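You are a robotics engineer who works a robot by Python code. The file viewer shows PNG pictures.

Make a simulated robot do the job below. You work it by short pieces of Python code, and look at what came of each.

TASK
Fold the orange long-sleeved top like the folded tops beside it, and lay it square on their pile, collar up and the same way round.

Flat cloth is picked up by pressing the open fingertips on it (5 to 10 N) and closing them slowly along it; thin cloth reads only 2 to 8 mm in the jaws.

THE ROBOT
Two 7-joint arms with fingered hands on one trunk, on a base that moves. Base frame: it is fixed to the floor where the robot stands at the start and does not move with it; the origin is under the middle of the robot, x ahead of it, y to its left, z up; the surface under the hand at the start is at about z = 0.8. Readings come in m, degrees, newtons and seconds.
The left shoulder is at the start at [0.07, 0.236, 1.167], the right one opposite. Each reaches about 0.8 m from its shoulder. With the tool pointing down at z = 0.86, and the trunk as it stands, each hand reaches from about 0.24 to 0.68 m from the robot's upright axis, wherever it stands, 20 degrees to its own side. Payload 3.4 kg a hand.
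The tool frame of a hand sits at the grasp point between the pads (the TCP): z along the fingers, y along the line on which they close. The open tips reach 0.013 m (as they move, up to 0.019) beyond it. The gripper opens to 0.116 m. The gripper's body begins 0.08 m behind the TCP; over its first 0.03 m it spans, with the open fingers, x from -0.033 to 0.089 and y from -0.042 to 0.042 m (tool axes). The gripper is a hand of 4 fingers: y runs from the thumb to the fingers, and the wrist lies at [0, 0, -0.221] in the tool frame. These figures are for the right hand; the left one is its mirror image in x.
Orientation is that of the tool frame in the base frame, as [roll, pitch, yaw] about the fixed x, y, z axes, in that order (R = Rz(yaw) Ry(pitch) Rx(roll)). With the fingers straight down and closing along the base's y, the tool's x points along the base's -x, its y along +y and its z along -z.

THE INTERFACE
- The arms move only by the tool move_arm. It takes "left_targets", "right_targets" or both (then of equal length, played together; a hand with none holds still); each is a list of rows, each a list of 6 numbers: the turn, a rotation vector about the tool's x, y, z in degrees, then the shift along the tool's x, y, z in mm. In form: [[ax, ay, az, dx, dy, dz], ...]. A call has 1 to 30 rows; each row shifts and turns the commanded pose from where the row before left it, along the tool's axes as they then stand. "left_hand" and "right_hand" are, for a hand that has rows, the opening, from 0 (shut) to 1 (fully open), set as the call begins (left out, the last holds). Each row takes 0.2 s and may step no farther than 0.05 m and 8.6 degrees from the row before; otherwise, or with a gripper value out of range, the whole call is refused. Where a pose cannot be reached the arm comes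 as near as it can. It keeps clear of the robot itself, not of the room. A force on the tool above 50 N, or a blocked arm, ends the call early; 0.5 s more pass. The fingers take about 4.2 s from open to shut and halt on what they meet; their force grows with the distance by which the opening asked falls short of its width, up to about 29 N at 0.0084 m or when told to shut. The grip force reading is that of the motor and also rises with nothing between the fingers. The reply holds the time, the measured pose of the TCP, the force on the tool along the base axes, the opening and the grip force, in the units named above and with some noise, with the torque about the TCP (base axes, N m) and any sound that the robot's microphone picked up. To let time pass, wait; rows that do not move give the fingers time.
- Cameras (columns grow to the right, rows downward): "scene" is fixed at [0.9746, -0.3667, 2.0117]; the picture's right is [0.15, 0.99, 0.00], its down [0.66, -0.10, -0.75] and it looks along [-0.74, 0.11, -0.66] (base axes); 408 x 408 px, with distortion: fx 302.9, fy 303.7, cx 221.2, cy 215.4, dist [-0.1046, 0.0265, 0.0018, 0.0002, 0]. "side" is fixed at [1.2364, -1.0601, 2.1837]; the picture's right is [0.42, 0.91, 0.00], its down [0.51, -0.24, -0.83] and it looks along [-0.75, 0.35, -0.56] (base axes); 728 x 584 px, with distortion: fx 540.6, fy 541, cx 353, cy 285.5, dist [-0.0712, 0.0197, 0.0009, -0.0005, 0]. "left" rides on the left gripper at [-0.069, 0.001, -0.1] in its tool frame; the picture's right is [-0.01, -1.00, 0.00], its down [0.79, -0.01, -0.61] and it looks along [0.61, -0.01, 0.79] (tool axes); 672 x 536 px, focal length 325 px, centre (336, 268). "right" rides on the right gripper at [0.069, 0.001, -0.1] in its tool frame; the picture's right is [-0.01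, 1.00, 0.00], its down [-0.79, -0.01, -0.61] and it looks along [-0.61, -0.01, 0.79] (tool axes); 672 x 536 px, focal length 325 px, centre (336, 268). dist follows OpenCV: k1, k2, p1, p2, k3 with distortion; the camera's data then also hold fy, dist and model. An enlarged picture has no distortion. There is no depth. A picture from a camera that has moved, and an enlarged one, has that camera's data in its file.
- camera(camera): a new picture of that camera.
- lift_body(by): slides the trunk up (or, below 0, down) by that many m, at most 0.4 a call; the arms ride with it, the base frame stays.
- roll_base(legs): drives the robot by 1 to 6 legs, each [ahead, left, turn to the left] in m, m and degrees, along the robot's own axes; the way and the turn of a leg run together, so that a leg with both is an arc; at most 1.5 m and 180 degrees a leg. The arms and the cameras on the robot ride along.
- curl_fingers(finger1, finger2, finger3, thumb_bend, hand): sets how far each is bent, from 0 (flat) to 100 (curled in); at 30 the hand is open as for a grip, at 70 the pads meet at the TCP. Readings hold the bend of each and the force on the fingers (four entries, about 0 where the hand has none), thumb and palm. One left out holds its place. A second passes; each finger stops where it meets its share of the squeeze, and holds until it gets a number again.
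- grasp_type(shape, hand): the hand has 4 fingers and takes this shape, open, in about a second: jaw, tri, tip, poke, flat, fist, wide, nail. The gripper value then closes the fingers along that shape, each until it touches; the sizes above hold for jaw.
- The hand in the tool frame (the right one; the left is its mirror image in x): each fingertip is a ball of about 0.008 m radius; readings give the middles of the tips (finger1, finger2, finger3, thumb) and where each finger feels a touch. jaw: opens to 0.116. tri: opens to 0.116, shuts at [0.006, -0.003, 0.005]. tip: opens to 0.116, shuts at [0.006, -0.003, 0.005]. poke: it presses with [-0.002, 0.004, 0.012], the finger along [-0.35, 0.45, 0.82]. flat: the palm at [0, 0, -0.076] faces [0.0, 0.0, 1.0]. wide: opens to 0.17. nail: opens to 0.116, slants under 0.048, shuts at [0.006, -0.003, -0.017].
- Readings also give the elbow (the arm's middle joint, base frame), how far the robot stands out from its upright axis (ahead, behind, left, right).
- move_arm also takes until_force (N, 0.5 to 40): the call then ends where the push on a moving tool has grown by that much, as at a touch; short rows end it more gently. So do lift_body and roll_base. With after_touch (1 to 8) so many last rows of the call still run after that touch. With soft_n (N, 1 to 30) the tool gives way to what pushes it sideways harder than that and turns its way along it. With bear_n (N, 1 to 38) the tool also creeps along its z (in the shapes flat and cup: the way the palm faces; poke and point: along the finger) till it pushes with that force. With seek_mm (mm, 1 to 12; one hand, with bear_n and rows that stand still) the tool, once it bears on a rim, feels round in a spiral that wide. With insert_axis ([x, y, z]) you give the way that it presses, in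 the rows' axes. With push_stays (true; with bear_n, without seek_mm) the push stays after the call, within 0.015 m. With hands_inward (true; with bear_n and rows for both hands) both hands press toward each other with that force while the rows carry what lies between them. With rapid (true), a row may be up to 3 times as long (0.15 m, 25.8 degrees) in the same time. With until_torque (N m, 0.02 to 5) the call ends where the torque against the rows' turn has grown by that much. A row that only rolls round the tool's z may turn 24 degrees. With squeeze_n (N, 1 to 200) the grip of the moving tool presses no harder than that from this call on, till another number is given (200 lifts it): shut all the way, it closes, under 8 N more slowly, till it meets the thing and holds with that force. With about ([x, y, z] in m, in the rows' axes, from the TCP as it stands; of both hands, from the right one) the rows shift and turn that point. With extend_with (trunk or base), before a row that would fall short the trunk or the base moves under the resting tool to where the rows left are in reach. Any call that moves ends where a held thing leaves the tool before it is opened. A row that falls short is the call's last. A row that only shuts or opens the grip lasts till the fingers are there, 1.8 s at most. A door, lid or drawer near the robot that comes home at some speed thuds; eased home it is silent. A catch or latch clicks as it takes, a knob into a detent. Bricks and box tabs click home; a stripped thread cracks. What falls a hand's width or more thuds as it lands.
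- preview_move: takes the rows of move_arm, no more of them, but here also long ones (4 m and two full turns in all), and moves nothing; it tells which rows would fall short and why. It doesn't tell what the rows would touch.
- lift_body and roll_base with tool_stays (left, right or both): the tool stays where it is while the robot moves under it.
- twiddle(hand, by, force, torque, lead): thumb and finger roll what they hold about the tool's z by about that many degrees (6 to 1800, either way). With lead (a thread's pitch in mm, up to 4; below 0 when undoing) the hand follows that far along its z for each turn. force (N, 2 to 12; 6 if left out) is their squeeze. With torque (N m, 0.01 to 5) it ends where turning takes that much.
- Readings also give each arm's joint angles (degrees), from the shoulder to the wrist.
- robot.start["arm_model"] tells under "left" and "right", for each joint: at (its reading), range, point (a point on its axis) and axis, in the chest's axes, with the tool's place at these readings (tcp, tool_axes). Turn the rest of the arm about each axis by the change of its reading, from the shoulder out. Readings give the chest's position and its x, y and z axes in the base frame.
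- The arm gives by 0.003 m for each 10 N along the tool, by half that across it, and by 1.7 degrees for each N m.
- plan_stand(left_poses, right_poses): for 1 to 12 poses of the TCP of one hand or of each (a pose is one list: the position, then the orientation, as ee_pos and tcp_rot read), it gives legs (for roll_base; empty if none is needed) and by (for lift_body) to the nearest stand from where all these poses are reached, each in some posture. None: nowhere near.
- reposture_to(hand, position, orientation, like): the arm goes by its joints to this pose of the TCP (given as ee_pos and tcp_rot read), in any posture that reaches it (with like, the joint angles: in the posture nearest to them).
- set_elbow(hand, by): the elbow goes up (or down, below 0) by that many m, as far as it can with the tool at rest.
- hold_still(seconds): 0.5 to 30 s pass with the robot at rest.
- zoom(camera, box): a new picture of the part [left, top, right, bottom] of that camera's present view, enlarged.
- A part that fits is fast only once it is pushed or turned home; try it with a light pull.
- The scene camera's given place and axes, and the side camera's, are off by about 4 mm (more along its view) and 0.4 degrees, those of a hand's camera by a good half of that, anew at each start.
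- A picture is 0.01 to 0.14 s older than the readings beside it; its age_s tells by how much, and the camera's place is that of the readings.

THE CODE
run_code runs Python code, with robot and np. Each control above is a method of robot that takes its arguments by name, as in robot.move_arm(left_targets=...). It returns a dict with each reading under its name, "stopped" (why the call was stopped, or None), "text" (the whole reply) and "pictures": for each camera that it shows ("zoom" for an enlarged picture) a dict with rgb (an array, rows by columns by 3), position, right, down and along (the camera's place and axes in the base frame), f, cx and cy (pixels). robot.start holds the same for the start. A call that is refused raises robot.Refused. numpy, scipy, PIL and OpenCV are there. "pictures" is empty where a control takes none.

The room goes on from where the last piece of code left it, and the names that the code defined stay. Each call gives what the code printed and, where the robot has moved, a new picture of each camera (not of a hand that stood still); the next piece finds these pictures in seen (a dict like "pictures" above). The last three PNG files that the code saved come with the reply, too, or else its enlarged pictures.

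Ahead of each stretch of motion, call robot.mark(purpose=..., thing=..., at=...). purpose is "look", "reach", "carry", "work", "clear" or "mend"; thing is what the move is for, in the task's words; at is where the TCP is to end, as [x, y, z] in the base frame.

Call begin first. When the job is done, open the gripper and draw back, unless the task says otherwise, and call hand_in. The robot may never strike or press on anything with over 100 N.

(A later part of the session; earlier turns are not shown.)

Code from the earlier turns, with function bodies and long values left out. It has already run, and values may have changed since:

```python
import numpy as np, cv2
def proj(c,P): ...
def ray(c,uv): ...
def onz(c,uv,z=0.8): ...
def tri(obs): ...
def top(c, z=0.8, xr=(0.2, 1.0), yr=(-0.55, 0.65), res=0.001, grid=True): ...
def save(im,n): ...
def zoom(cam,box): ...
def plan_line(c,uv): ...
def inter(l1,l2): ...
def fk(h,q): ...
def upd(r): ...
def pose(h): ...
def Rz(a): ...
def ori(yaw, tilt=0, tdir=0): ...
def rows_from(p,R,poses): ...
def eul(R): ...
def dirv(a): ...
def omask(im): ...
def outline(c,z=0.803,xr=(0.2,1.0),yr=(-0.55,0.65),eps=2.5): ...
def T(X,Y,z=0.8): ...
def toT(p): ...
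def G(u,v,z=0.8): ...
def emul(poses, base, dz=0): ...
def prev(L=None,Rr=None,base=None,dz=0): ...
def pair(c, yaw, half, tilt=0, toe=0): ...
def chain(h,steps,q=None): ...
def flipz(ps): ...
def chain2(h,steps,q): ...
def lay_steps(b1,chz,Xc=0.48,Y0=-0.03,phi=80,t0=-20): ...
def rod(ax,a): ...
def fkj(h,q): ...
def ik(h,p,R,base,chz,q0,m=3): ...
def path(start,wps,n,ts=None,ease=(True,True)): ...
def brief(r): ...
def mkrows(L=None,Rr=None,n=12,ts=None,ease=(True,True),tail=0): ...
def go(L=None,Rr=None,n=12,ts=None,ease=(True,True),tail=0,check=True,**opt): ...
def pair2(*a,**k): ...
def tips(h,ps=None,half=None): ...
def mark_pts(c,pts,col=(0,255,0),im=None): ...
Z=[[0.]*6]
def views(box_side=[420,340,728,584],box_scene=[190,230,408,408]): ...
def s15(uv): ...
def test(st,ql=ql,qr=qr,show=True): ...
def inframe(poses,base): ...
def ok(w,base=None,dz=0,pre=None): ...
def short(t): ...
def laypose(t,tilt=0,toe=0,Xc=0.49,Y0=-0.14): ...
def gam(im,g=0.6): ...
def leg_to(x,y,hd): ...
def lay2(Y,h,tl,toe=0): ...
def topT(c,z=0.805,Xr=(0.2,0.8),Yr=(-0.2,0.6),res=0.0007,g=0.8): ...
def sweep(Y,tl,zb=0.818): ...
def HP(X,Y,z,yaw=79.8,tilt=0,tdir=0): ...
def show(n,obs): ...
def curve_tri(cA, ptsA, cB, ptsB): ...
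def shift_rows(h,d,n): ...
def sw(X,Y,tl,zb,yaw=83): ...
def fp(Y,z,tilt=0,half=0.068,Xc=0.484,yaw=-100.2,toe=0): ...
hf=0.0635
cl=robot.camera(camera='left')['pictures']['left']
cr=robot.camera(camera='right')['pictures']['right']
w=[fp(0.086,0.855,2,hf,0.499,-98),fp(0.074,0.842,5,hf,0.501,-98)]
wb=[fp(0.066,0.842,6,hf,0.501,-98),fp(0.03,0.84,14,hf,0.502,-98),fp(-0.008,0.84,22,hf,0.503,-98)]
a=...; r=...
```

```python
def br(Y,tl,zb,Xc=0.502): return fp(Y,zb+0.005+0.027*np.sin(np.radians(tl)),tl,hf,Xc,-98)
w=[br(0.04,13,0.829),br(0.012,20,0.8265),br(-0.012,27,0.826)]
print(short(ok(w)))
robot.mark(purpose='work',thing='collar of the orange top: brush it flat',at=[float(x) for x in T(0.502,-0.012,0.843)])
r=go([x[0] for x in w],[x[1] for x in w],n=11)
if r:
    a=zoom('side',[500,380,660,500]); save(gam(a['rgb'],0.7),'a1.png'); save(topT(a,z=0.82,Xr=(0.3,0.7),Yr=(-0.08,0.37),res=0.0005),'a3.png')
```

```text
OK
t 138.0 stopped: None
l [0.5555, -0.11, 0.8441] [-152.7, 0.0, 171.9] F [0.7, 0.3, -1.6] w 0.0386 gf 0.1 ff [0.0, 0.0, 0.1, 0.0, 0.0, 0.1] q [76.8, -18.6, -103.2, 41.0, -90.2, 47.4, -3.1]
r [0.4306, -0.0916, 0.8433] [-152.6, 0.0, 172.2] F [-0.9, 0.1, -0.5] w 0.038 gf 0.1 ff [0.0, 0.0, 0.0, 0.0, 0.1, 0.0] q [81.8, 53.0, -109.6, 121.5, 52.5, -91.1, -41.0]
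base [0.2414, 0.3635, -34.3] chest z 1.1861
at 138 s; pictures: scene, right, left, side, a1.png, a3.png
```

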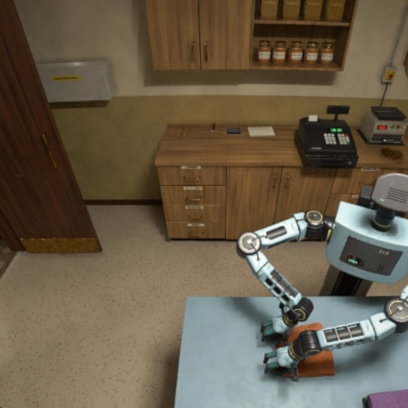

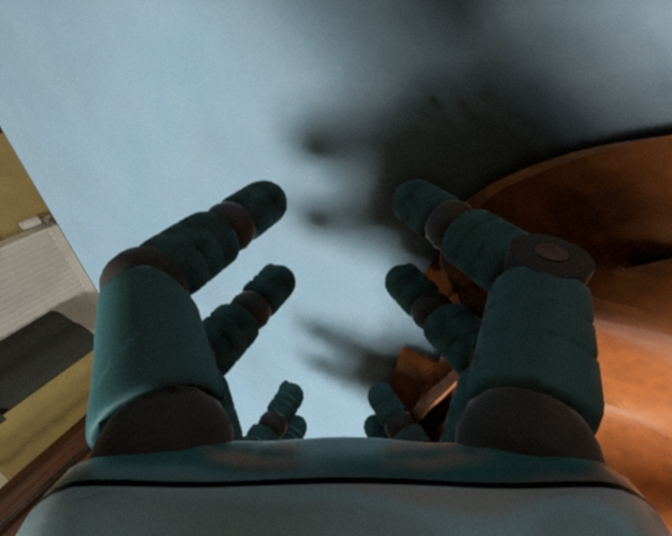

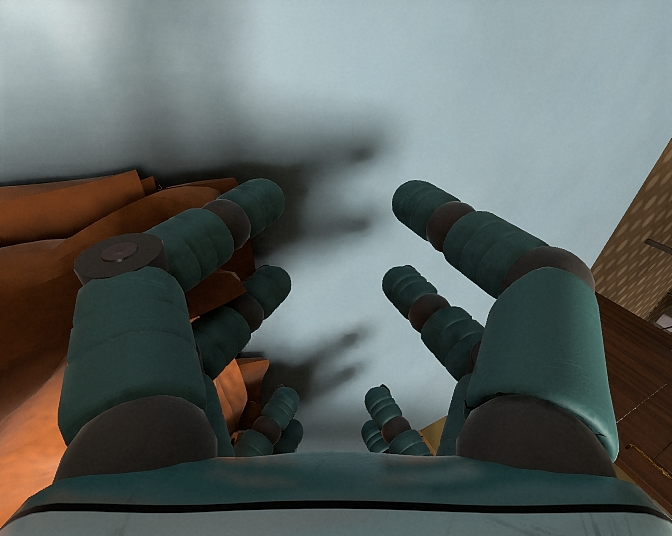

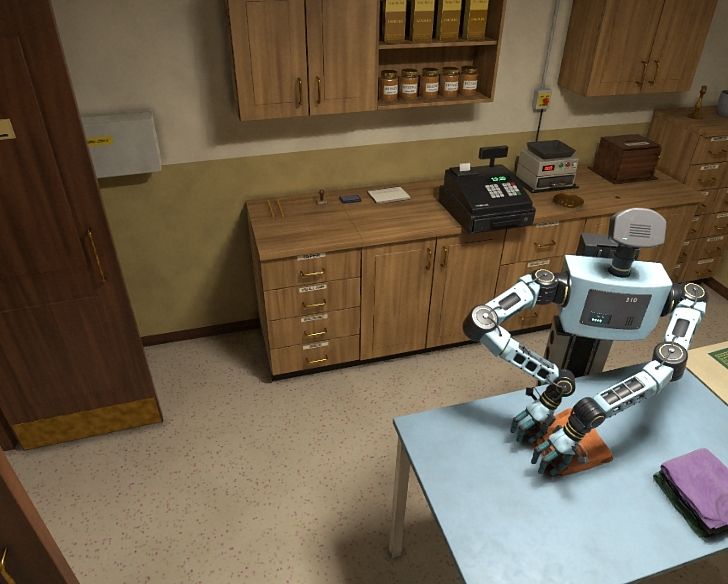

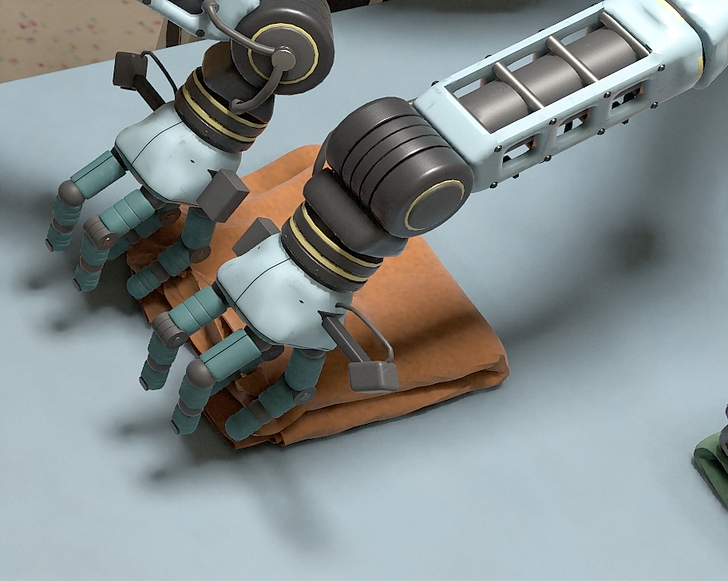

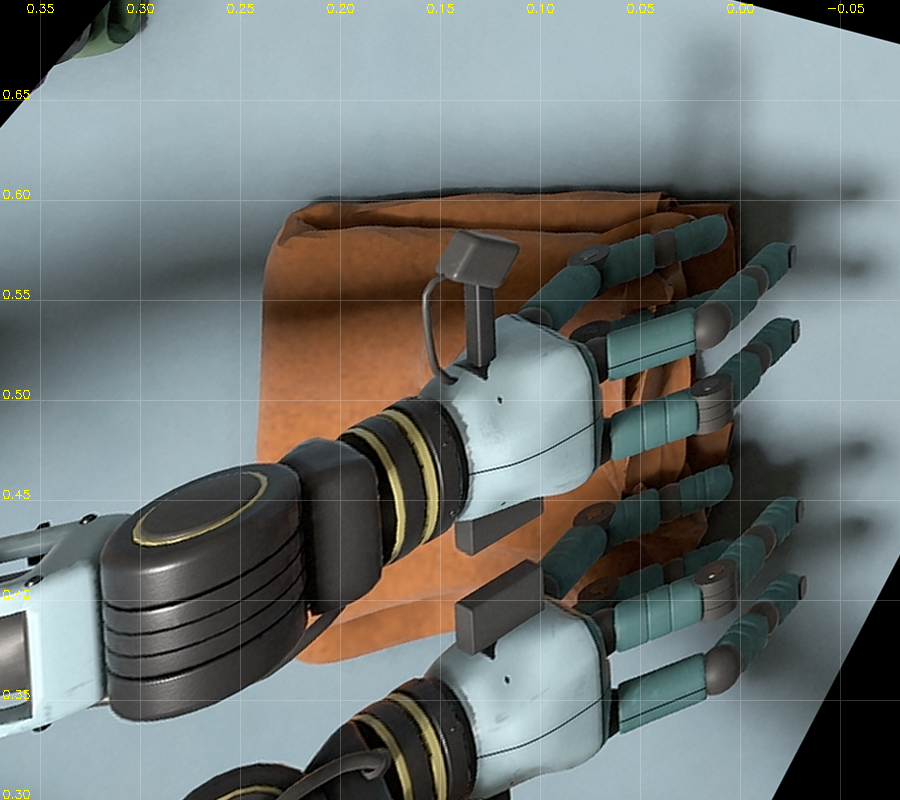

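```python
robot.mark(purpose='reach',thing='collar end of the folded orange top',at=[float(x) for x in T(0.502,0.066,0.825)])
w=[fp(-0.005,0.875,24,hf,0.502,-98),fp(0.10,0.905,0,hf,0.502,-98)]
r=go([x[0] for x in w],[x[1] for x in w],n=10,left_hand=0.48,right_hand=0.48)
a=zoom('side',[515,400,635,490]); save(gam(a['rgb'],0.7),'a1.png'); save(topT(a,z=0.82,Xr=(0.33,0.65),Yr=(-0.06,0.3),res=0.0004),'a3.png')
b=zoom('scene',[266,312,346,392]); save(cv2.resize(gam(b['rgb'],0.7),None,fx=1.5,fy=1.5,interpolation=cv2.INTER_CUBIC),'a2.png')
```

```text
t 140.5 stopped: None
l [0.5739, 0.0006, 0.9052] [-179.8, 0.2, 172.0] F [0.6, 0.4, 0.5] w 0.0554 gf 0.1 ff [0.0, 0.0, 0.0, 0.0, 0.1, 0.1] q [90.2, -11.3, -102.7, 56.7, -83.1, 79.2, 3.7]
r [0.4484, 0.0177, 0.9056] [-180.0, 0.1, 171.9] F [0.3, -0.2, 0.2] w 0.0551 gf 0.0 ff [0.1, 0.0, 0.1, 0.0, 0.1, 0.0] q [85.3, 55.8, -96.6, 128.0, 81.1, -83.4, -43.3]
base [0.2414, 0.3635, -34.3] chest z 1.1852
at 141 s; pictures: scene, right, left, side, a1.png, a3.png, a2.png
```

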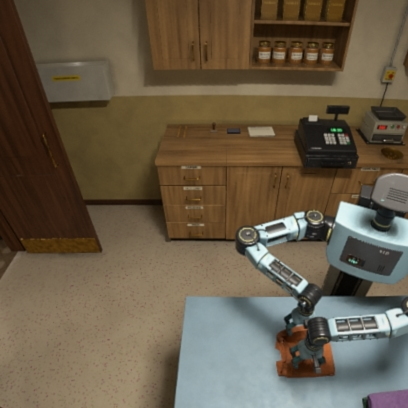

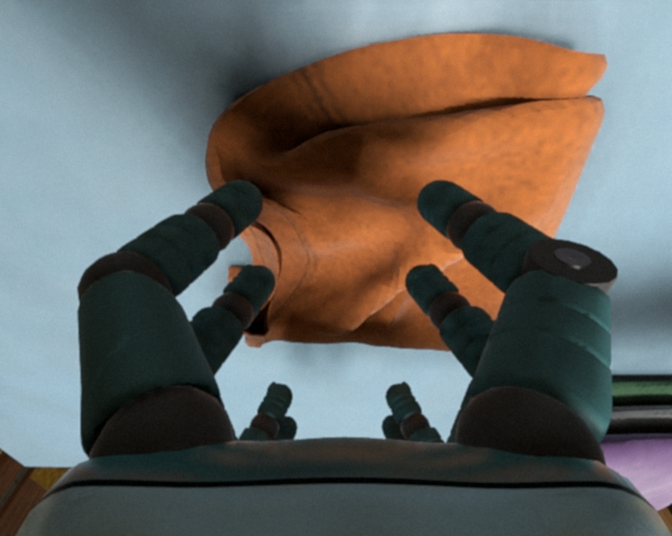

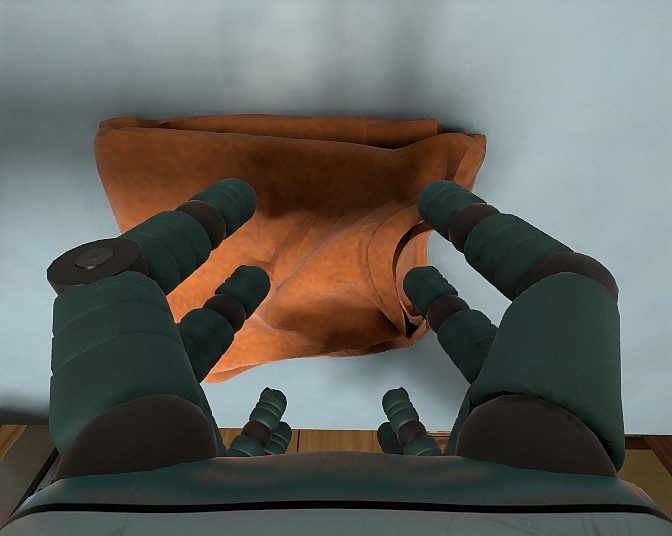

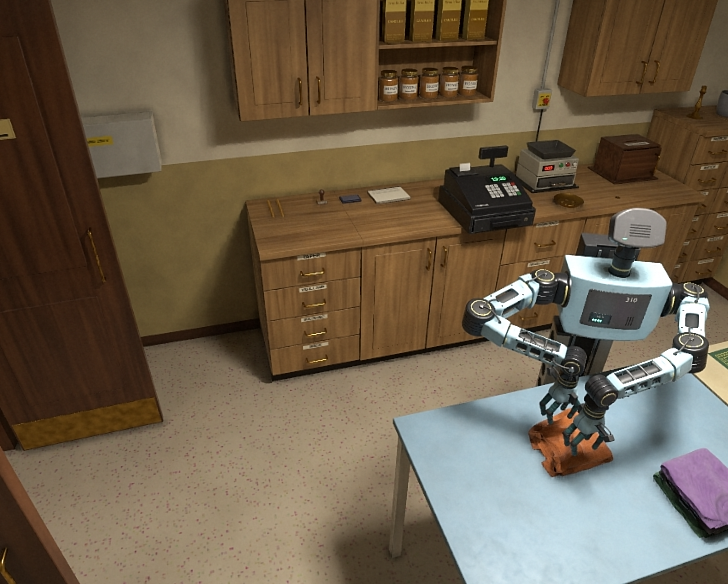

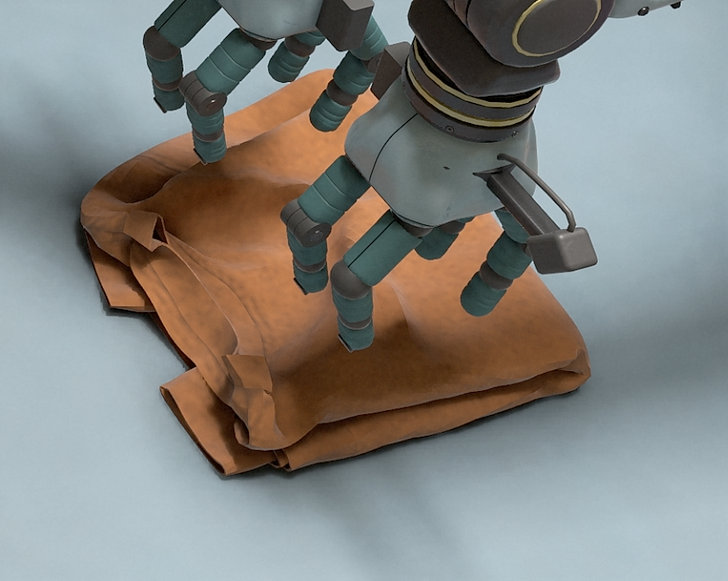

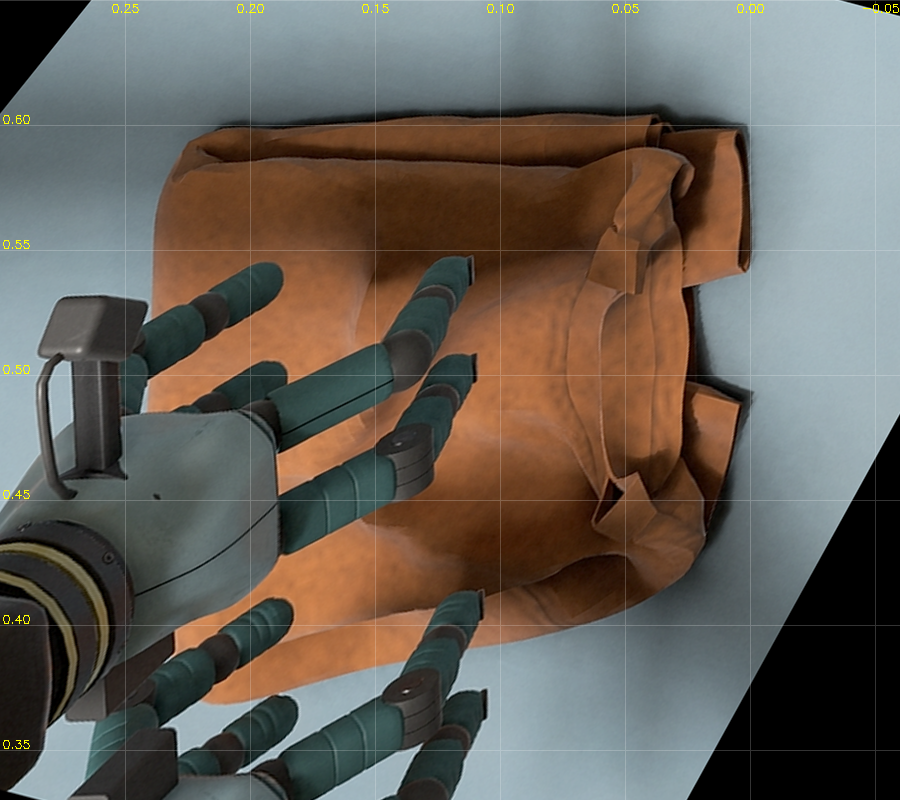

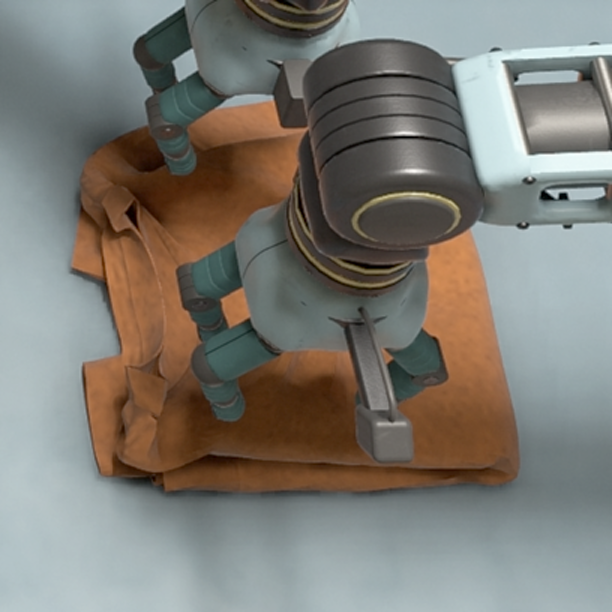

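```python
c1=zoom('left',[340,100,520,370]); c2=zoom('right',[170,70,370,370])
save(np.hstack([gam(c1['rgb'],0.6),gam(c2['rgb'],0.6)]),'a1.png')
c3=zoom('side',[524,424,584,480]); save(gam(c3['rgb'],0.6),'a2.png')
sa=a; sb=b
def s15(uv): return (uv[0]/1.5,uv[1]/1.5)
for n,ua,ub in [('far tip',(222,357),(125,366)),('near tip',(162,240),(135,232)),('near tip2',(160,213),(137,197)),('far corner',(247,444),(124,459)),('near corner',(82,212),(80,188)),('far cuff',(225,474),(100,474)),('fold far',(587,378),(518,474))]:
    show(n,[(sa,ua),(sb,s15(ub))])
```

```text
far tip [0.5405 0.0335] 0.8353 [0.0025 0.0025]
near tip [0.4628 0.0484] 0.8303 [0.0004 0.0004]
near tip2 [0.4493 0.0512] 0.8391 [0.003 0.003]
far corner [0.5777 0.0312] 0.8113 [0.0017 0.0017]
near corner [0.4327 0.0203] 0.8245 [0.002 0.002]
far cuff [0.5795 0.0209] 0.7931 [0.0023 0.0023]
fold far [0.5704 0.2481] 0.7844 [0.0031 0.0031]
at 141 s; pictures: a1.png, a2.png
```

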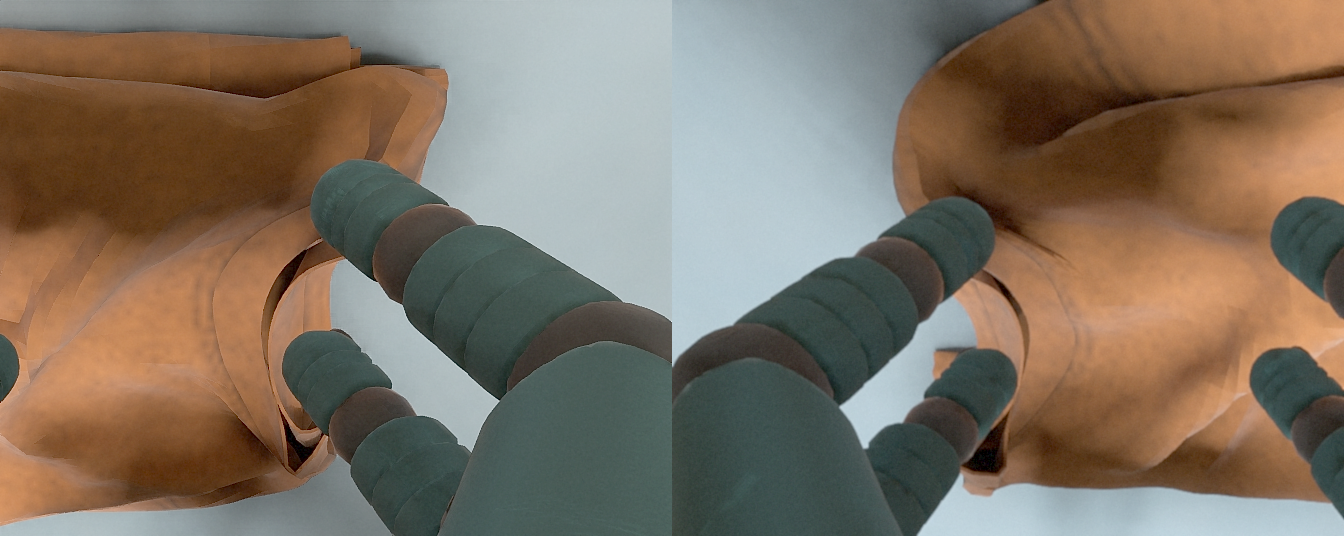

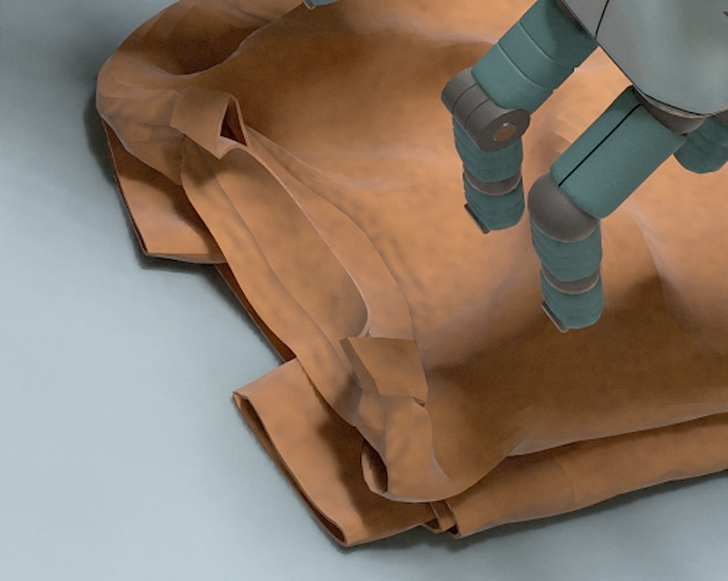

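```python
robot.mark(purpose='mend',thing='curled shoulders and collar of the orange top',at=[float(x) for x in T(0.5,-0.04,0.83)])
def br2(Yb,zb,half=0.0635,tl=6,Xc=0.5):   # Yb, zb: middle of the rear fingertips
    s,c=np.sin(np.radians(tl)),np.cos(np.radians(tl))
    return fp(Yb-0.0355*c+0.005*s,zb+0.005*c+0.0355*s,tl,half,Xc,-99)
w=[br2(0.09,0.85),br2(0.082,0.8235),br2(0.05,0.8215,0.064),br2(0.02,0.8185,0.067),br2(-0.005,0.8175,0.07),br2(-0.012,0.85,0.068)]
for Y5 in (0.33,0.31,0.29):
    print(Y5,short(ok(w+[fp(0.06,0.87,0,hf,0.505),fp(0.06,0.82,0,hf,0.505)],(*T(0.173,Y5)[:2],-34.3))))
```

```text
0.33 left : row 4, 5, 6 (row 4: the arm would meet the robot's body; short by 0.004 m and 0.0 degrees
0.31 left : row 5, 6 (row 5: joint 2 at its end (1 is at the shoulder); short by 0.008 m and 0.0 degrees
0.29 OK
at 141 s; pictures: scene, side
```

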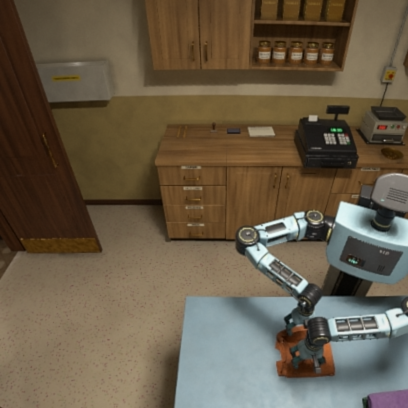

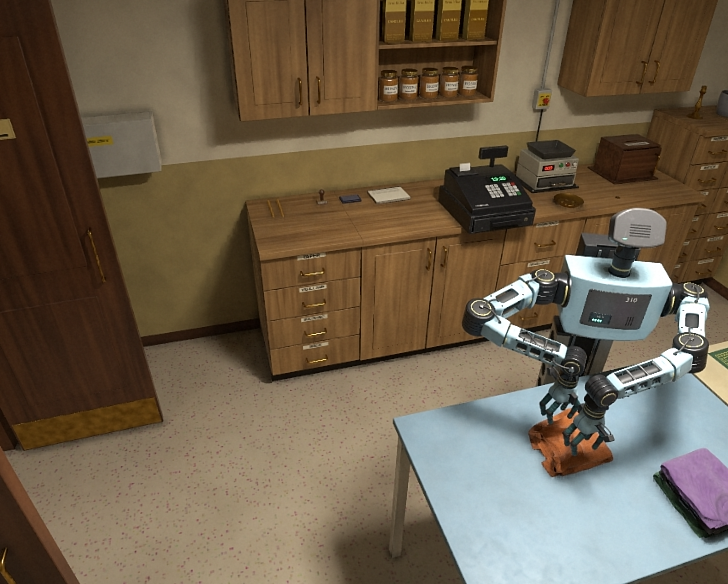

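```python
r=upd(robot.roll_base(legs=[leg_to(*T(0.173,0.288)[:2],-34.3)],tool_stays='both')); brief(r)
w1=w[:2]
r=go([x[0] for x in w1],[x[1] for x in w1],n=7)
c1=zoom('side',[520,420,590,485]); save(gam(c1['rgb'],0.6),'a1.png')
w2=w[2:5]
if r: r=go([x[0] for x in w2],[x[1] for x in w2],n=13)
c1=zoom('side',[515,420,590,485]); save(gam(c1['rgb'],0.6),'a2.png')
```

```text
t 143.5 stopped: None
l [0.5743, 0.0013, 0.9049] [-179.9, 0.2, 172.0] F [0.2, 0.1, 0.4] w 0.0554 gf 0.1 ff [0.0, 0.1, 0.1, 0.0, 0.1, 0.0] q [95.9, 13.8, -106.7, 93.7, -85.4, 74.3, 14.9]
r [0.4489, 0.0178, 0.9055] [-180.0, 0.2, 171.9] F [0.3, -0.5, -0.1] w 0.0551 gf 0.0 ff [0.0, 0.0, 0.0, 0.0, 0.1, 0.0] q [82.6, 34.7, -95.4, 128.0, 78.9, -86.2, -22.3]
base [0.2216, 0.2517, -34.4] chest z 1.1868
t 145.7 stopped: None
l [0.563, -0.0518, 0.8326] [-174.0, 0.0, 171.0] F [0.1, 0.5, 0.6] w 0.0558 gf 0.1 ff [0.0, 0.0, 0.1, 0.0, 0.0, 0.0] q [86.2, 5.0, -109.5, 80.3, -92.1, 63.9, 12.0]
r [0.4374, -0.0321, 0.8324] [-174.0, -0.1, 171.1] F [-0.2, -0.1, 0.2] w 0.0551 gf 0.1 ff [0.0, 0.1, 0.0, 0.1, 0.0, 0.1] q [77.2, 38.5, -104.3, 123.9, 66.1, -83.1, -26.0]
base [0.2217, 0.2518, -34.4] chest z 1.1868
t 148.7 stopped: None
l [0.5535, -0.1385, 0.8272] [-174.2, -0.1, 171.0] F [-0.4, 2.1, 3.8] w 0.0558 gf 0.0 ff [0.0, 0.0, 0.0, 0.0, 0.1, 0.1] q [79.2, -17.4, -106.0, 42.7, -87.3, 68.0, -3.6]
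r [0.4156, -0.1166, 0.8264] [-174.1, 0.0, 171.1] F [0.9, 0.4, 1.0] w 0.0554 gf 0.0 ff [0.1, 0.1, 0.0, 0.0, 0.1, 0.1] q [79.5, 53.9, -106.6, 123.5, 66.1, -77.5, -40.9]
base [0.2217, 0.2518, -34.4] chest z 1.187
at 149 s; pictures: scene, right, left, side, a1.png, a2.png
```

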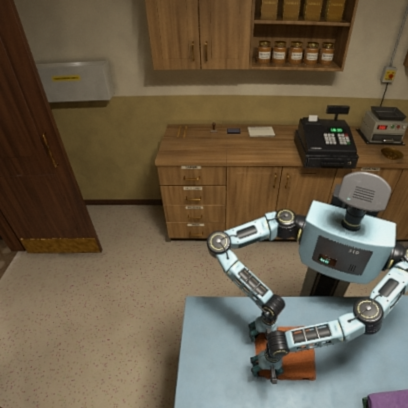

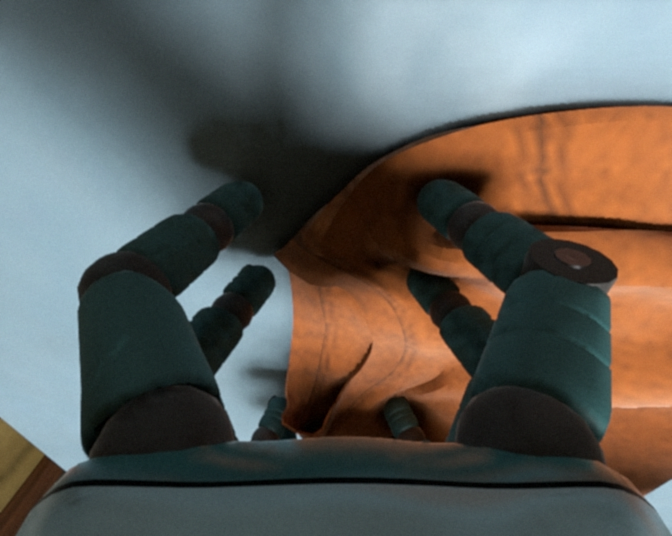

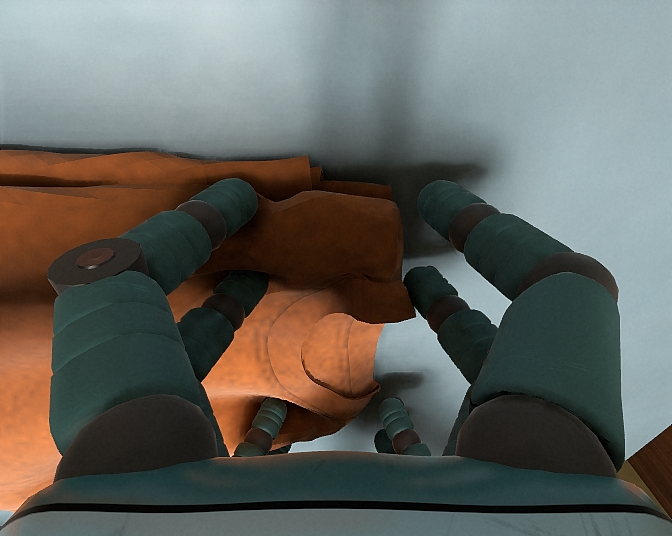

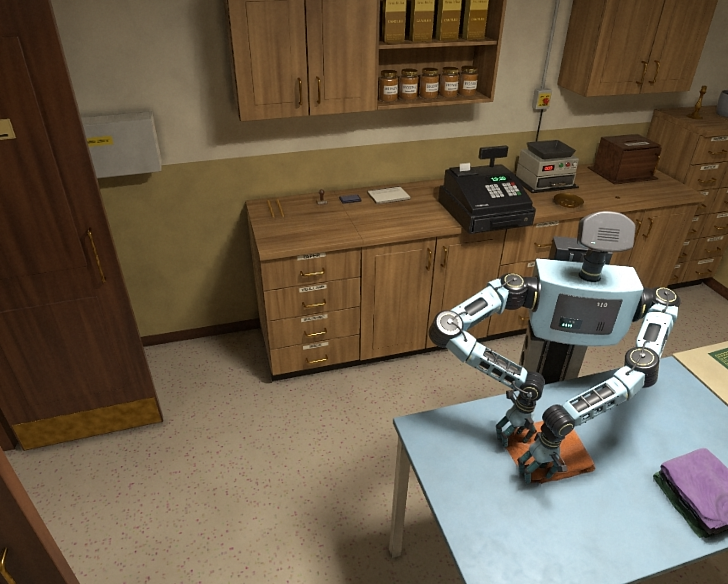

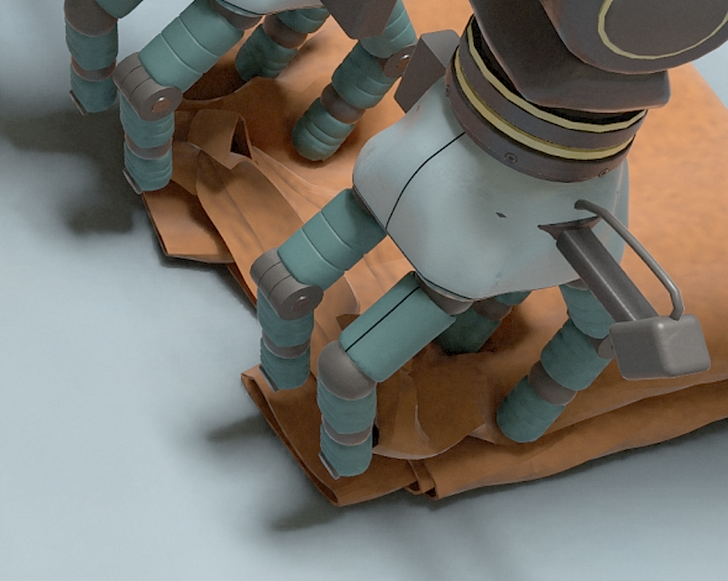

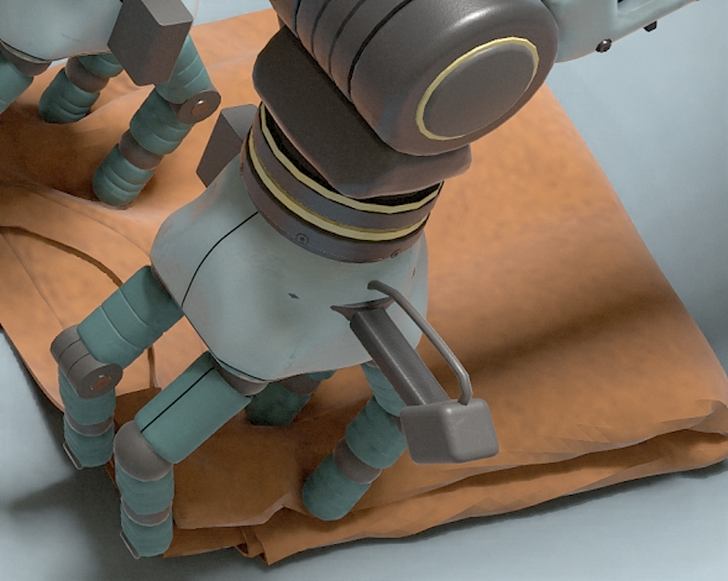

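```python
robot.mark(purpose='reach',thing='collar end of the folded orange top',at=[float(x) for x in T(0.502,0.01,0.825)])
w=[fp(-0.038,0.852,5,0.068,0.5,-99),fp(0.012,0.875,0,0.0625,0.502,-99)]
r=go([x[0] for x in w],[x[1] for x in w],n=7)
cl=robot.camera(camera='left')['pictures']['left']; cr=robot.camera(camera='right')['pictures']['right']
ims=[]
for h,cam in(('left',cl),('right',cr)):
    t=tips(h); t[:,2]=0.813; ims.append(mark_pts(cam,t,im=gam(cam['rgb'],0.65)))
save(np.hstack(ims),'a1.png')
a=zoom('side',[495,405,615,495]); save(gam(a['rgb'],0.65),'a2.png'); save(topT(a,z=0.812,Xr=(0.33,0.65),Yr=(-0.13,0.23),res=0.0004),'a3.png')
```

```text
t 150.6 stopped: None
l [0.5589, -0.0871, 0.8736] [-179.6, 0.2, 171.0] F [0.3, 0.1, 0.0] w 0.0558 gf 0.1 ff [0.1, 0.1, 0.0, 0.0, 0.1, 0.0] q [87.8, -5.9, -105.0, 64.7, -86.0, 75.2, 5.8]
r [0.4347, -0.0675, 0.8747] [-179.6, -0.1, 170.7] F [0.0, -0.8, -0.5] w 0.0554 gf 0.0 ff [0.0, 0.0, 0.0, 0.0, 0.0, 0.1] q [82.0, 49.9, -99.9, 126.6, 75.9, -80.8, -36.6]
base [0.2216, 0.2518, -34.4] chest z 1.187
at 151 s; pictures: scene, right, left, side, a1.png, a2.png, a3.png
```

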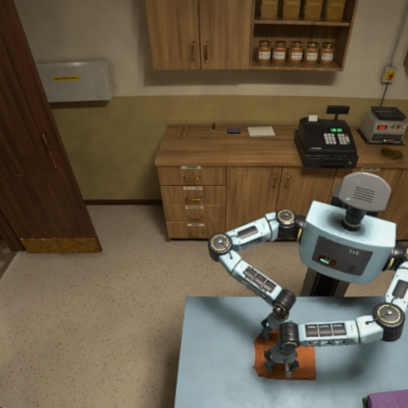

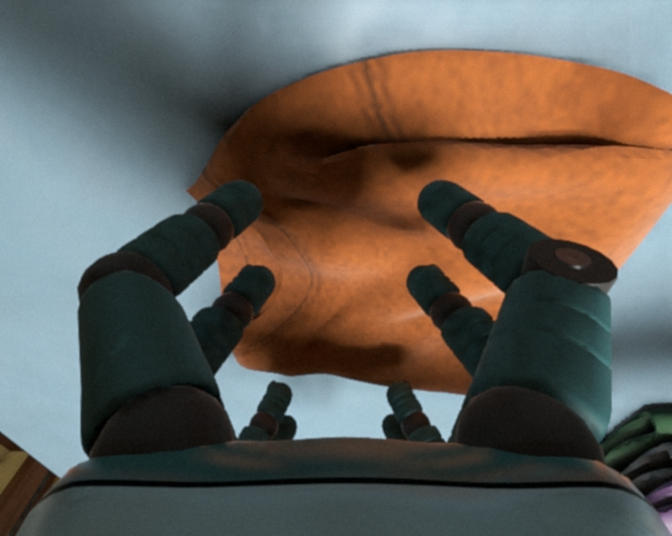

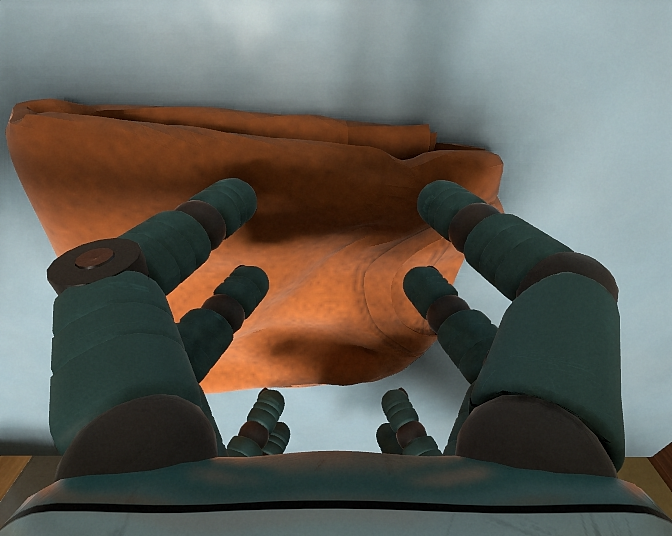

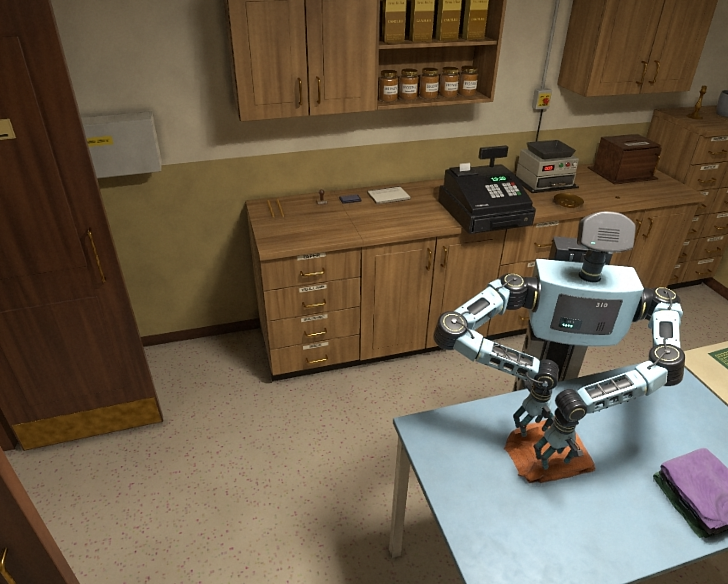

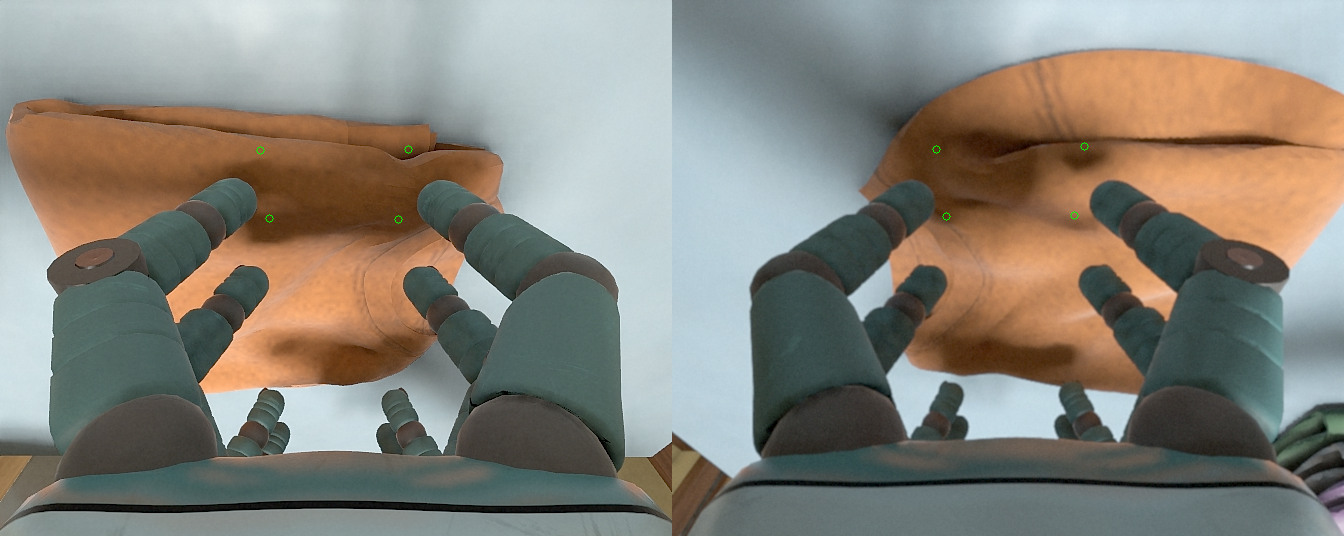

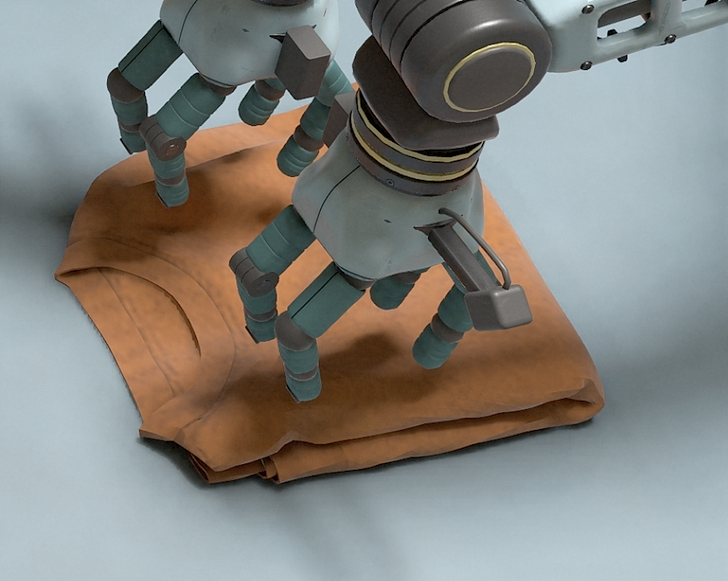

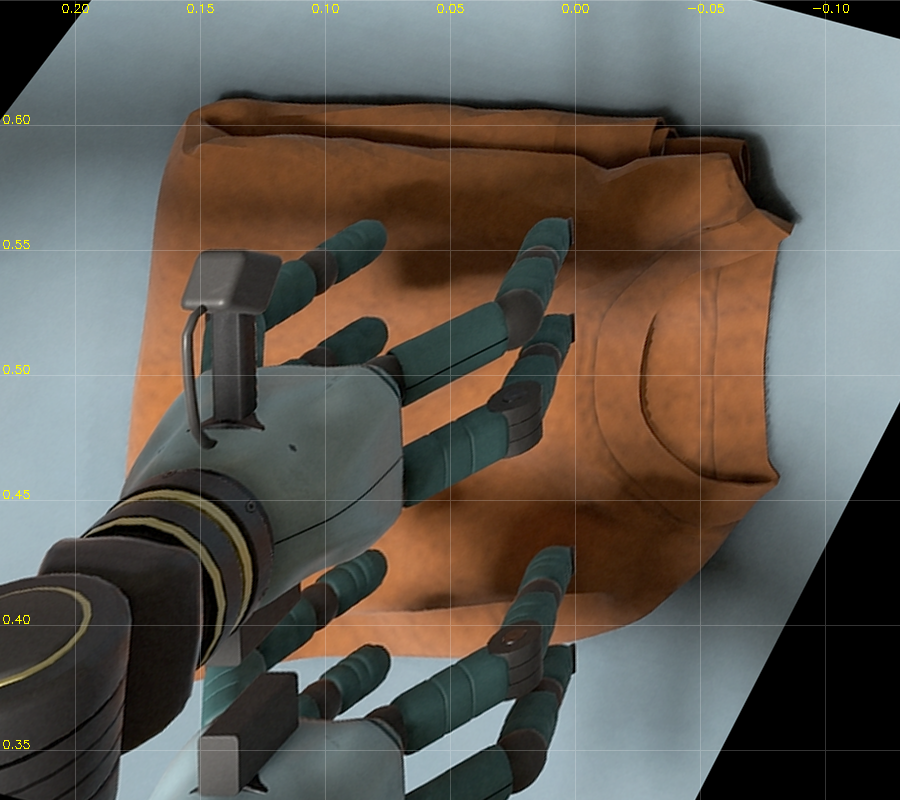

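```python
yw=-103.3
gl,gr=fp(0.021,0.83,0,0.062,0.5015,yw)
r=go([gl],[gr],n=5,left_hand=0.6,right_hand=0.6)
if r:
    r=upd(robot.move_arm(left_targets=Z*6,right_targets=Z*6,bear_n=8)); brief(r)
    a=zoom('side',[495,405,615,495]); save(gam(a['rgb'],0.65),'a1.png')
    r=upd(robot.move_arm(left_targets=Z*13,right_targets=Z*13,bear_n=8,left_hand=0,right_hand=0)); brief(r)
    a=zoom('side',[495,405,615,495]); save(gam(a['rgb'],0.65),'a2.png')
```

```text
t 152.1 stopped: None
l [0.5573, -0.0829, 0.8308] [179.8, -0.1, 166.8] F [0.0, 0.5, 1.6] w 0.068 gf 0.0 ff [0.0, 0.0, 0.0, 0.0, 0.0, 0.1] q [83.1, -7.3, -107.7, 61.3, -88.0, 72.0, 0.6]
r [0.4373, -0.054, 0.83] [179.9, 0.0, 166.9] F [-0.2, -0.4, 1.1] w 0.0683 gf 0.1 ff [0.1, 0.0, 0.0, 0.0, 0.0, 0.1] q [77.8, 46.0, -104.2, 123.1, 69.8, -75.8, -30.7]
base [0.2217, 0.2518, -34.4] chest z 1.1872
t 153.9 stopped: None
l [0.557, -0.0828, 0.8263] [179.7, -0.1, 166.6] F [0.5, -0.2, 4.8] w 0.0686 gf 0.2 ff [0.1, 0.1, 0.0, 0.0, 0.1, 0.0] q [82.6, -7.7, -108.0, 60.4, -88.2, 71.8, 0.1]
r [0.4368, -0.0541, 0.8249] [179.7, 0.1, 167.0] F [0.3, -1.0, 3.6] w 0.0686 gf 0.0 ff [0.0, 0.0, 0.1, 0.1, 0.0, 0.0] q [77.2, 46.1, -104.4, 122.6, 69.1, -75.1, -30.9]
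base [0.2217, 0.2518, -34.4] chest z 1.1873
t 160.2 stopped: None
l [0.5572, -0.0808, 0.8255] [179.5, 0.0, 166.7] F [0.4, 2.5, 7.8] w 0.0056 gf 29.5 ff [0.0, 0.0, 0.1, 0.0, 0.0, 0.0] q [82.4, -7.9, -108.1, 60.1, -88.1, 71.9, 0.0]
r [0.4375, -0.0521, 0.8228] [179.4, 0.2, 166.9] F [1.8, 2.0, 8.1] w 0.0059 gf 29.3 ff [0.0, 0.1, 0.0, 0.1, 0.0, 0.0] q [76.7, 46.0, -104.4, 122.2, 68.9, -74.6, -31.1]
base [0.2217, 0.2518, -34.4] chest z 1.1872
at 160 s; pictures: scene, right, left, side, a1.png, a2.png
```

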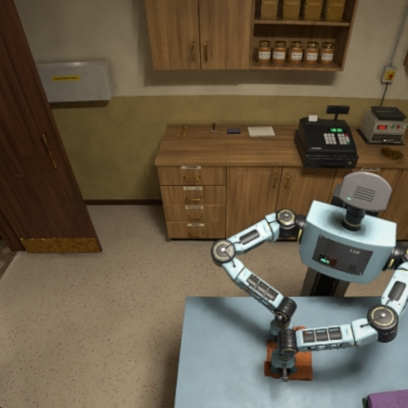

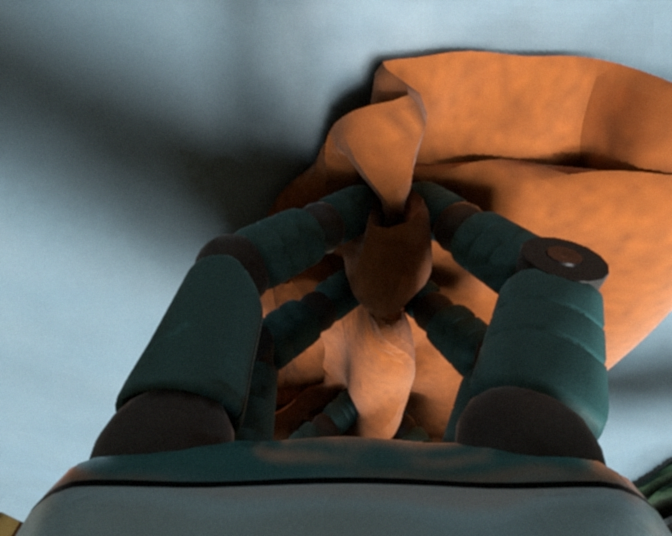

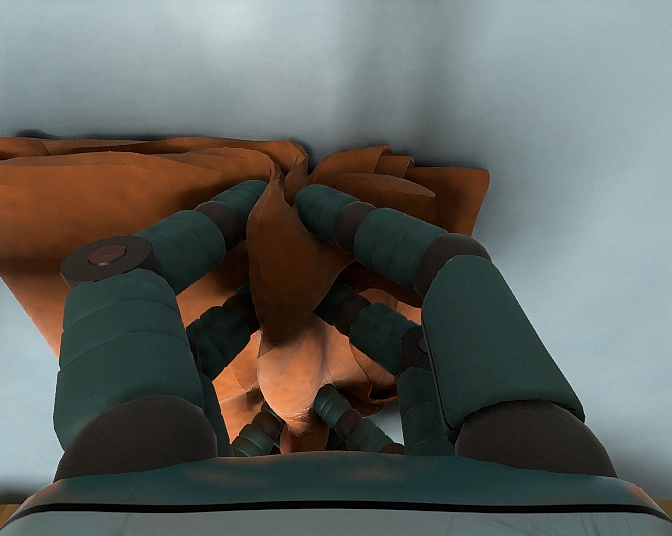

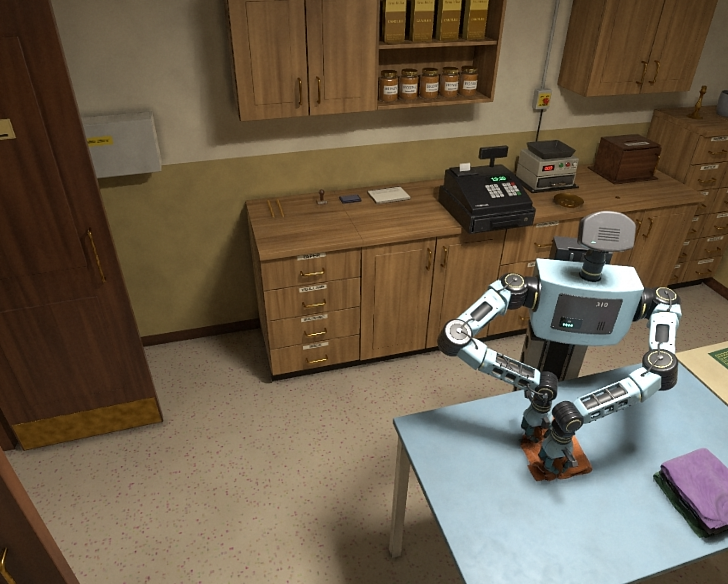

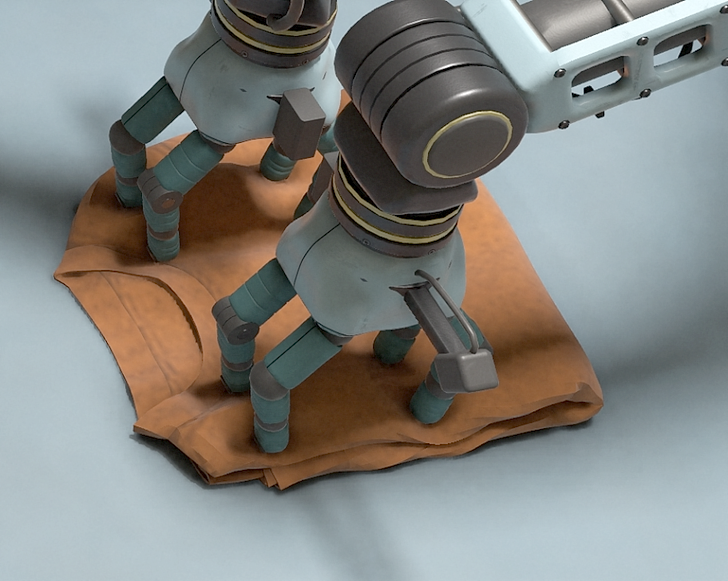

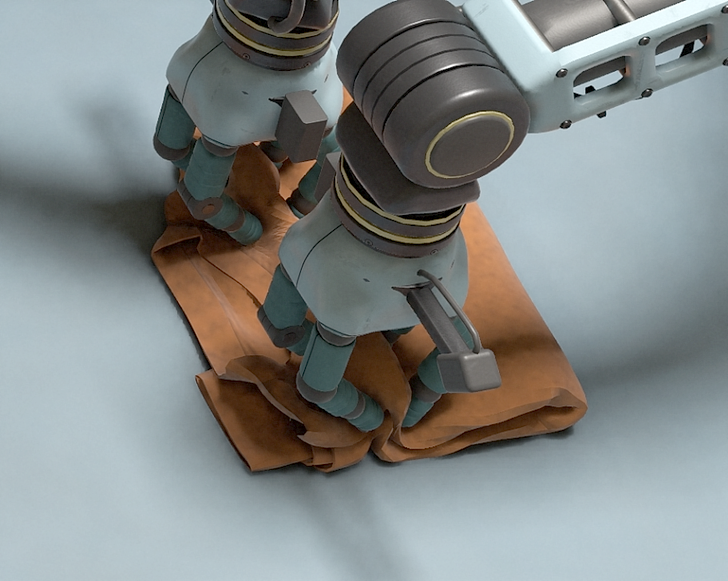

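```python
robot.mark(purpose='carry',thing='folded orange top, to the pile',at=[float(x) for x in T(0.81,0.42,0.88)])
w=[fp(0.026,0.85,0,0.062,0.5015,yw),fp(0.05,0.895,0,0.062,0.503,yw)]
r=go([x[0] for x in w],[x[1] for x in w],n=8)
a=zoom('side',[495,390,615,490]); save(gam(a['rgb'],0.6),'a1.png')
b=zoom('scene',[250,312,330,392]); save(cv2.resize(gam(b['rgb'],0.6),None,fx=1.5,fy=1.5,interpolation=cv2.INTER_CUBIC),'a2.png')
```

```text
t 162.3 stopped: None
l [0.5644, -0.0555, 0.8914] [-179.4, 0.0, 166.8] F [0.1, 0.1, -1.0] w 0.0053 gf 28.9 ff [0.0, 0.0, 0.0, 0.0, 0.1, 0.1] q [90.8, 2.3, -104.3, 77.2, -86.2, 75.7, 5.5]
r [0.4435, -0.0269, 0.8924] [-179.8, 0.2, 166.5] F [0.2, -1.7, -0.8] w 0.0056 gf 29.3 ff [0.1, 0.0, 0.1, 0.0, 0.1, 0.0] q [82.7, 42.9, -97.6, 127.9, 77.6, -83.7, -24.8]
base [0.2217, 0.2518, -34.4] chest z 1.1871
at 163 s; pictures: scene, right, left, side, a1.png, a2.png
```

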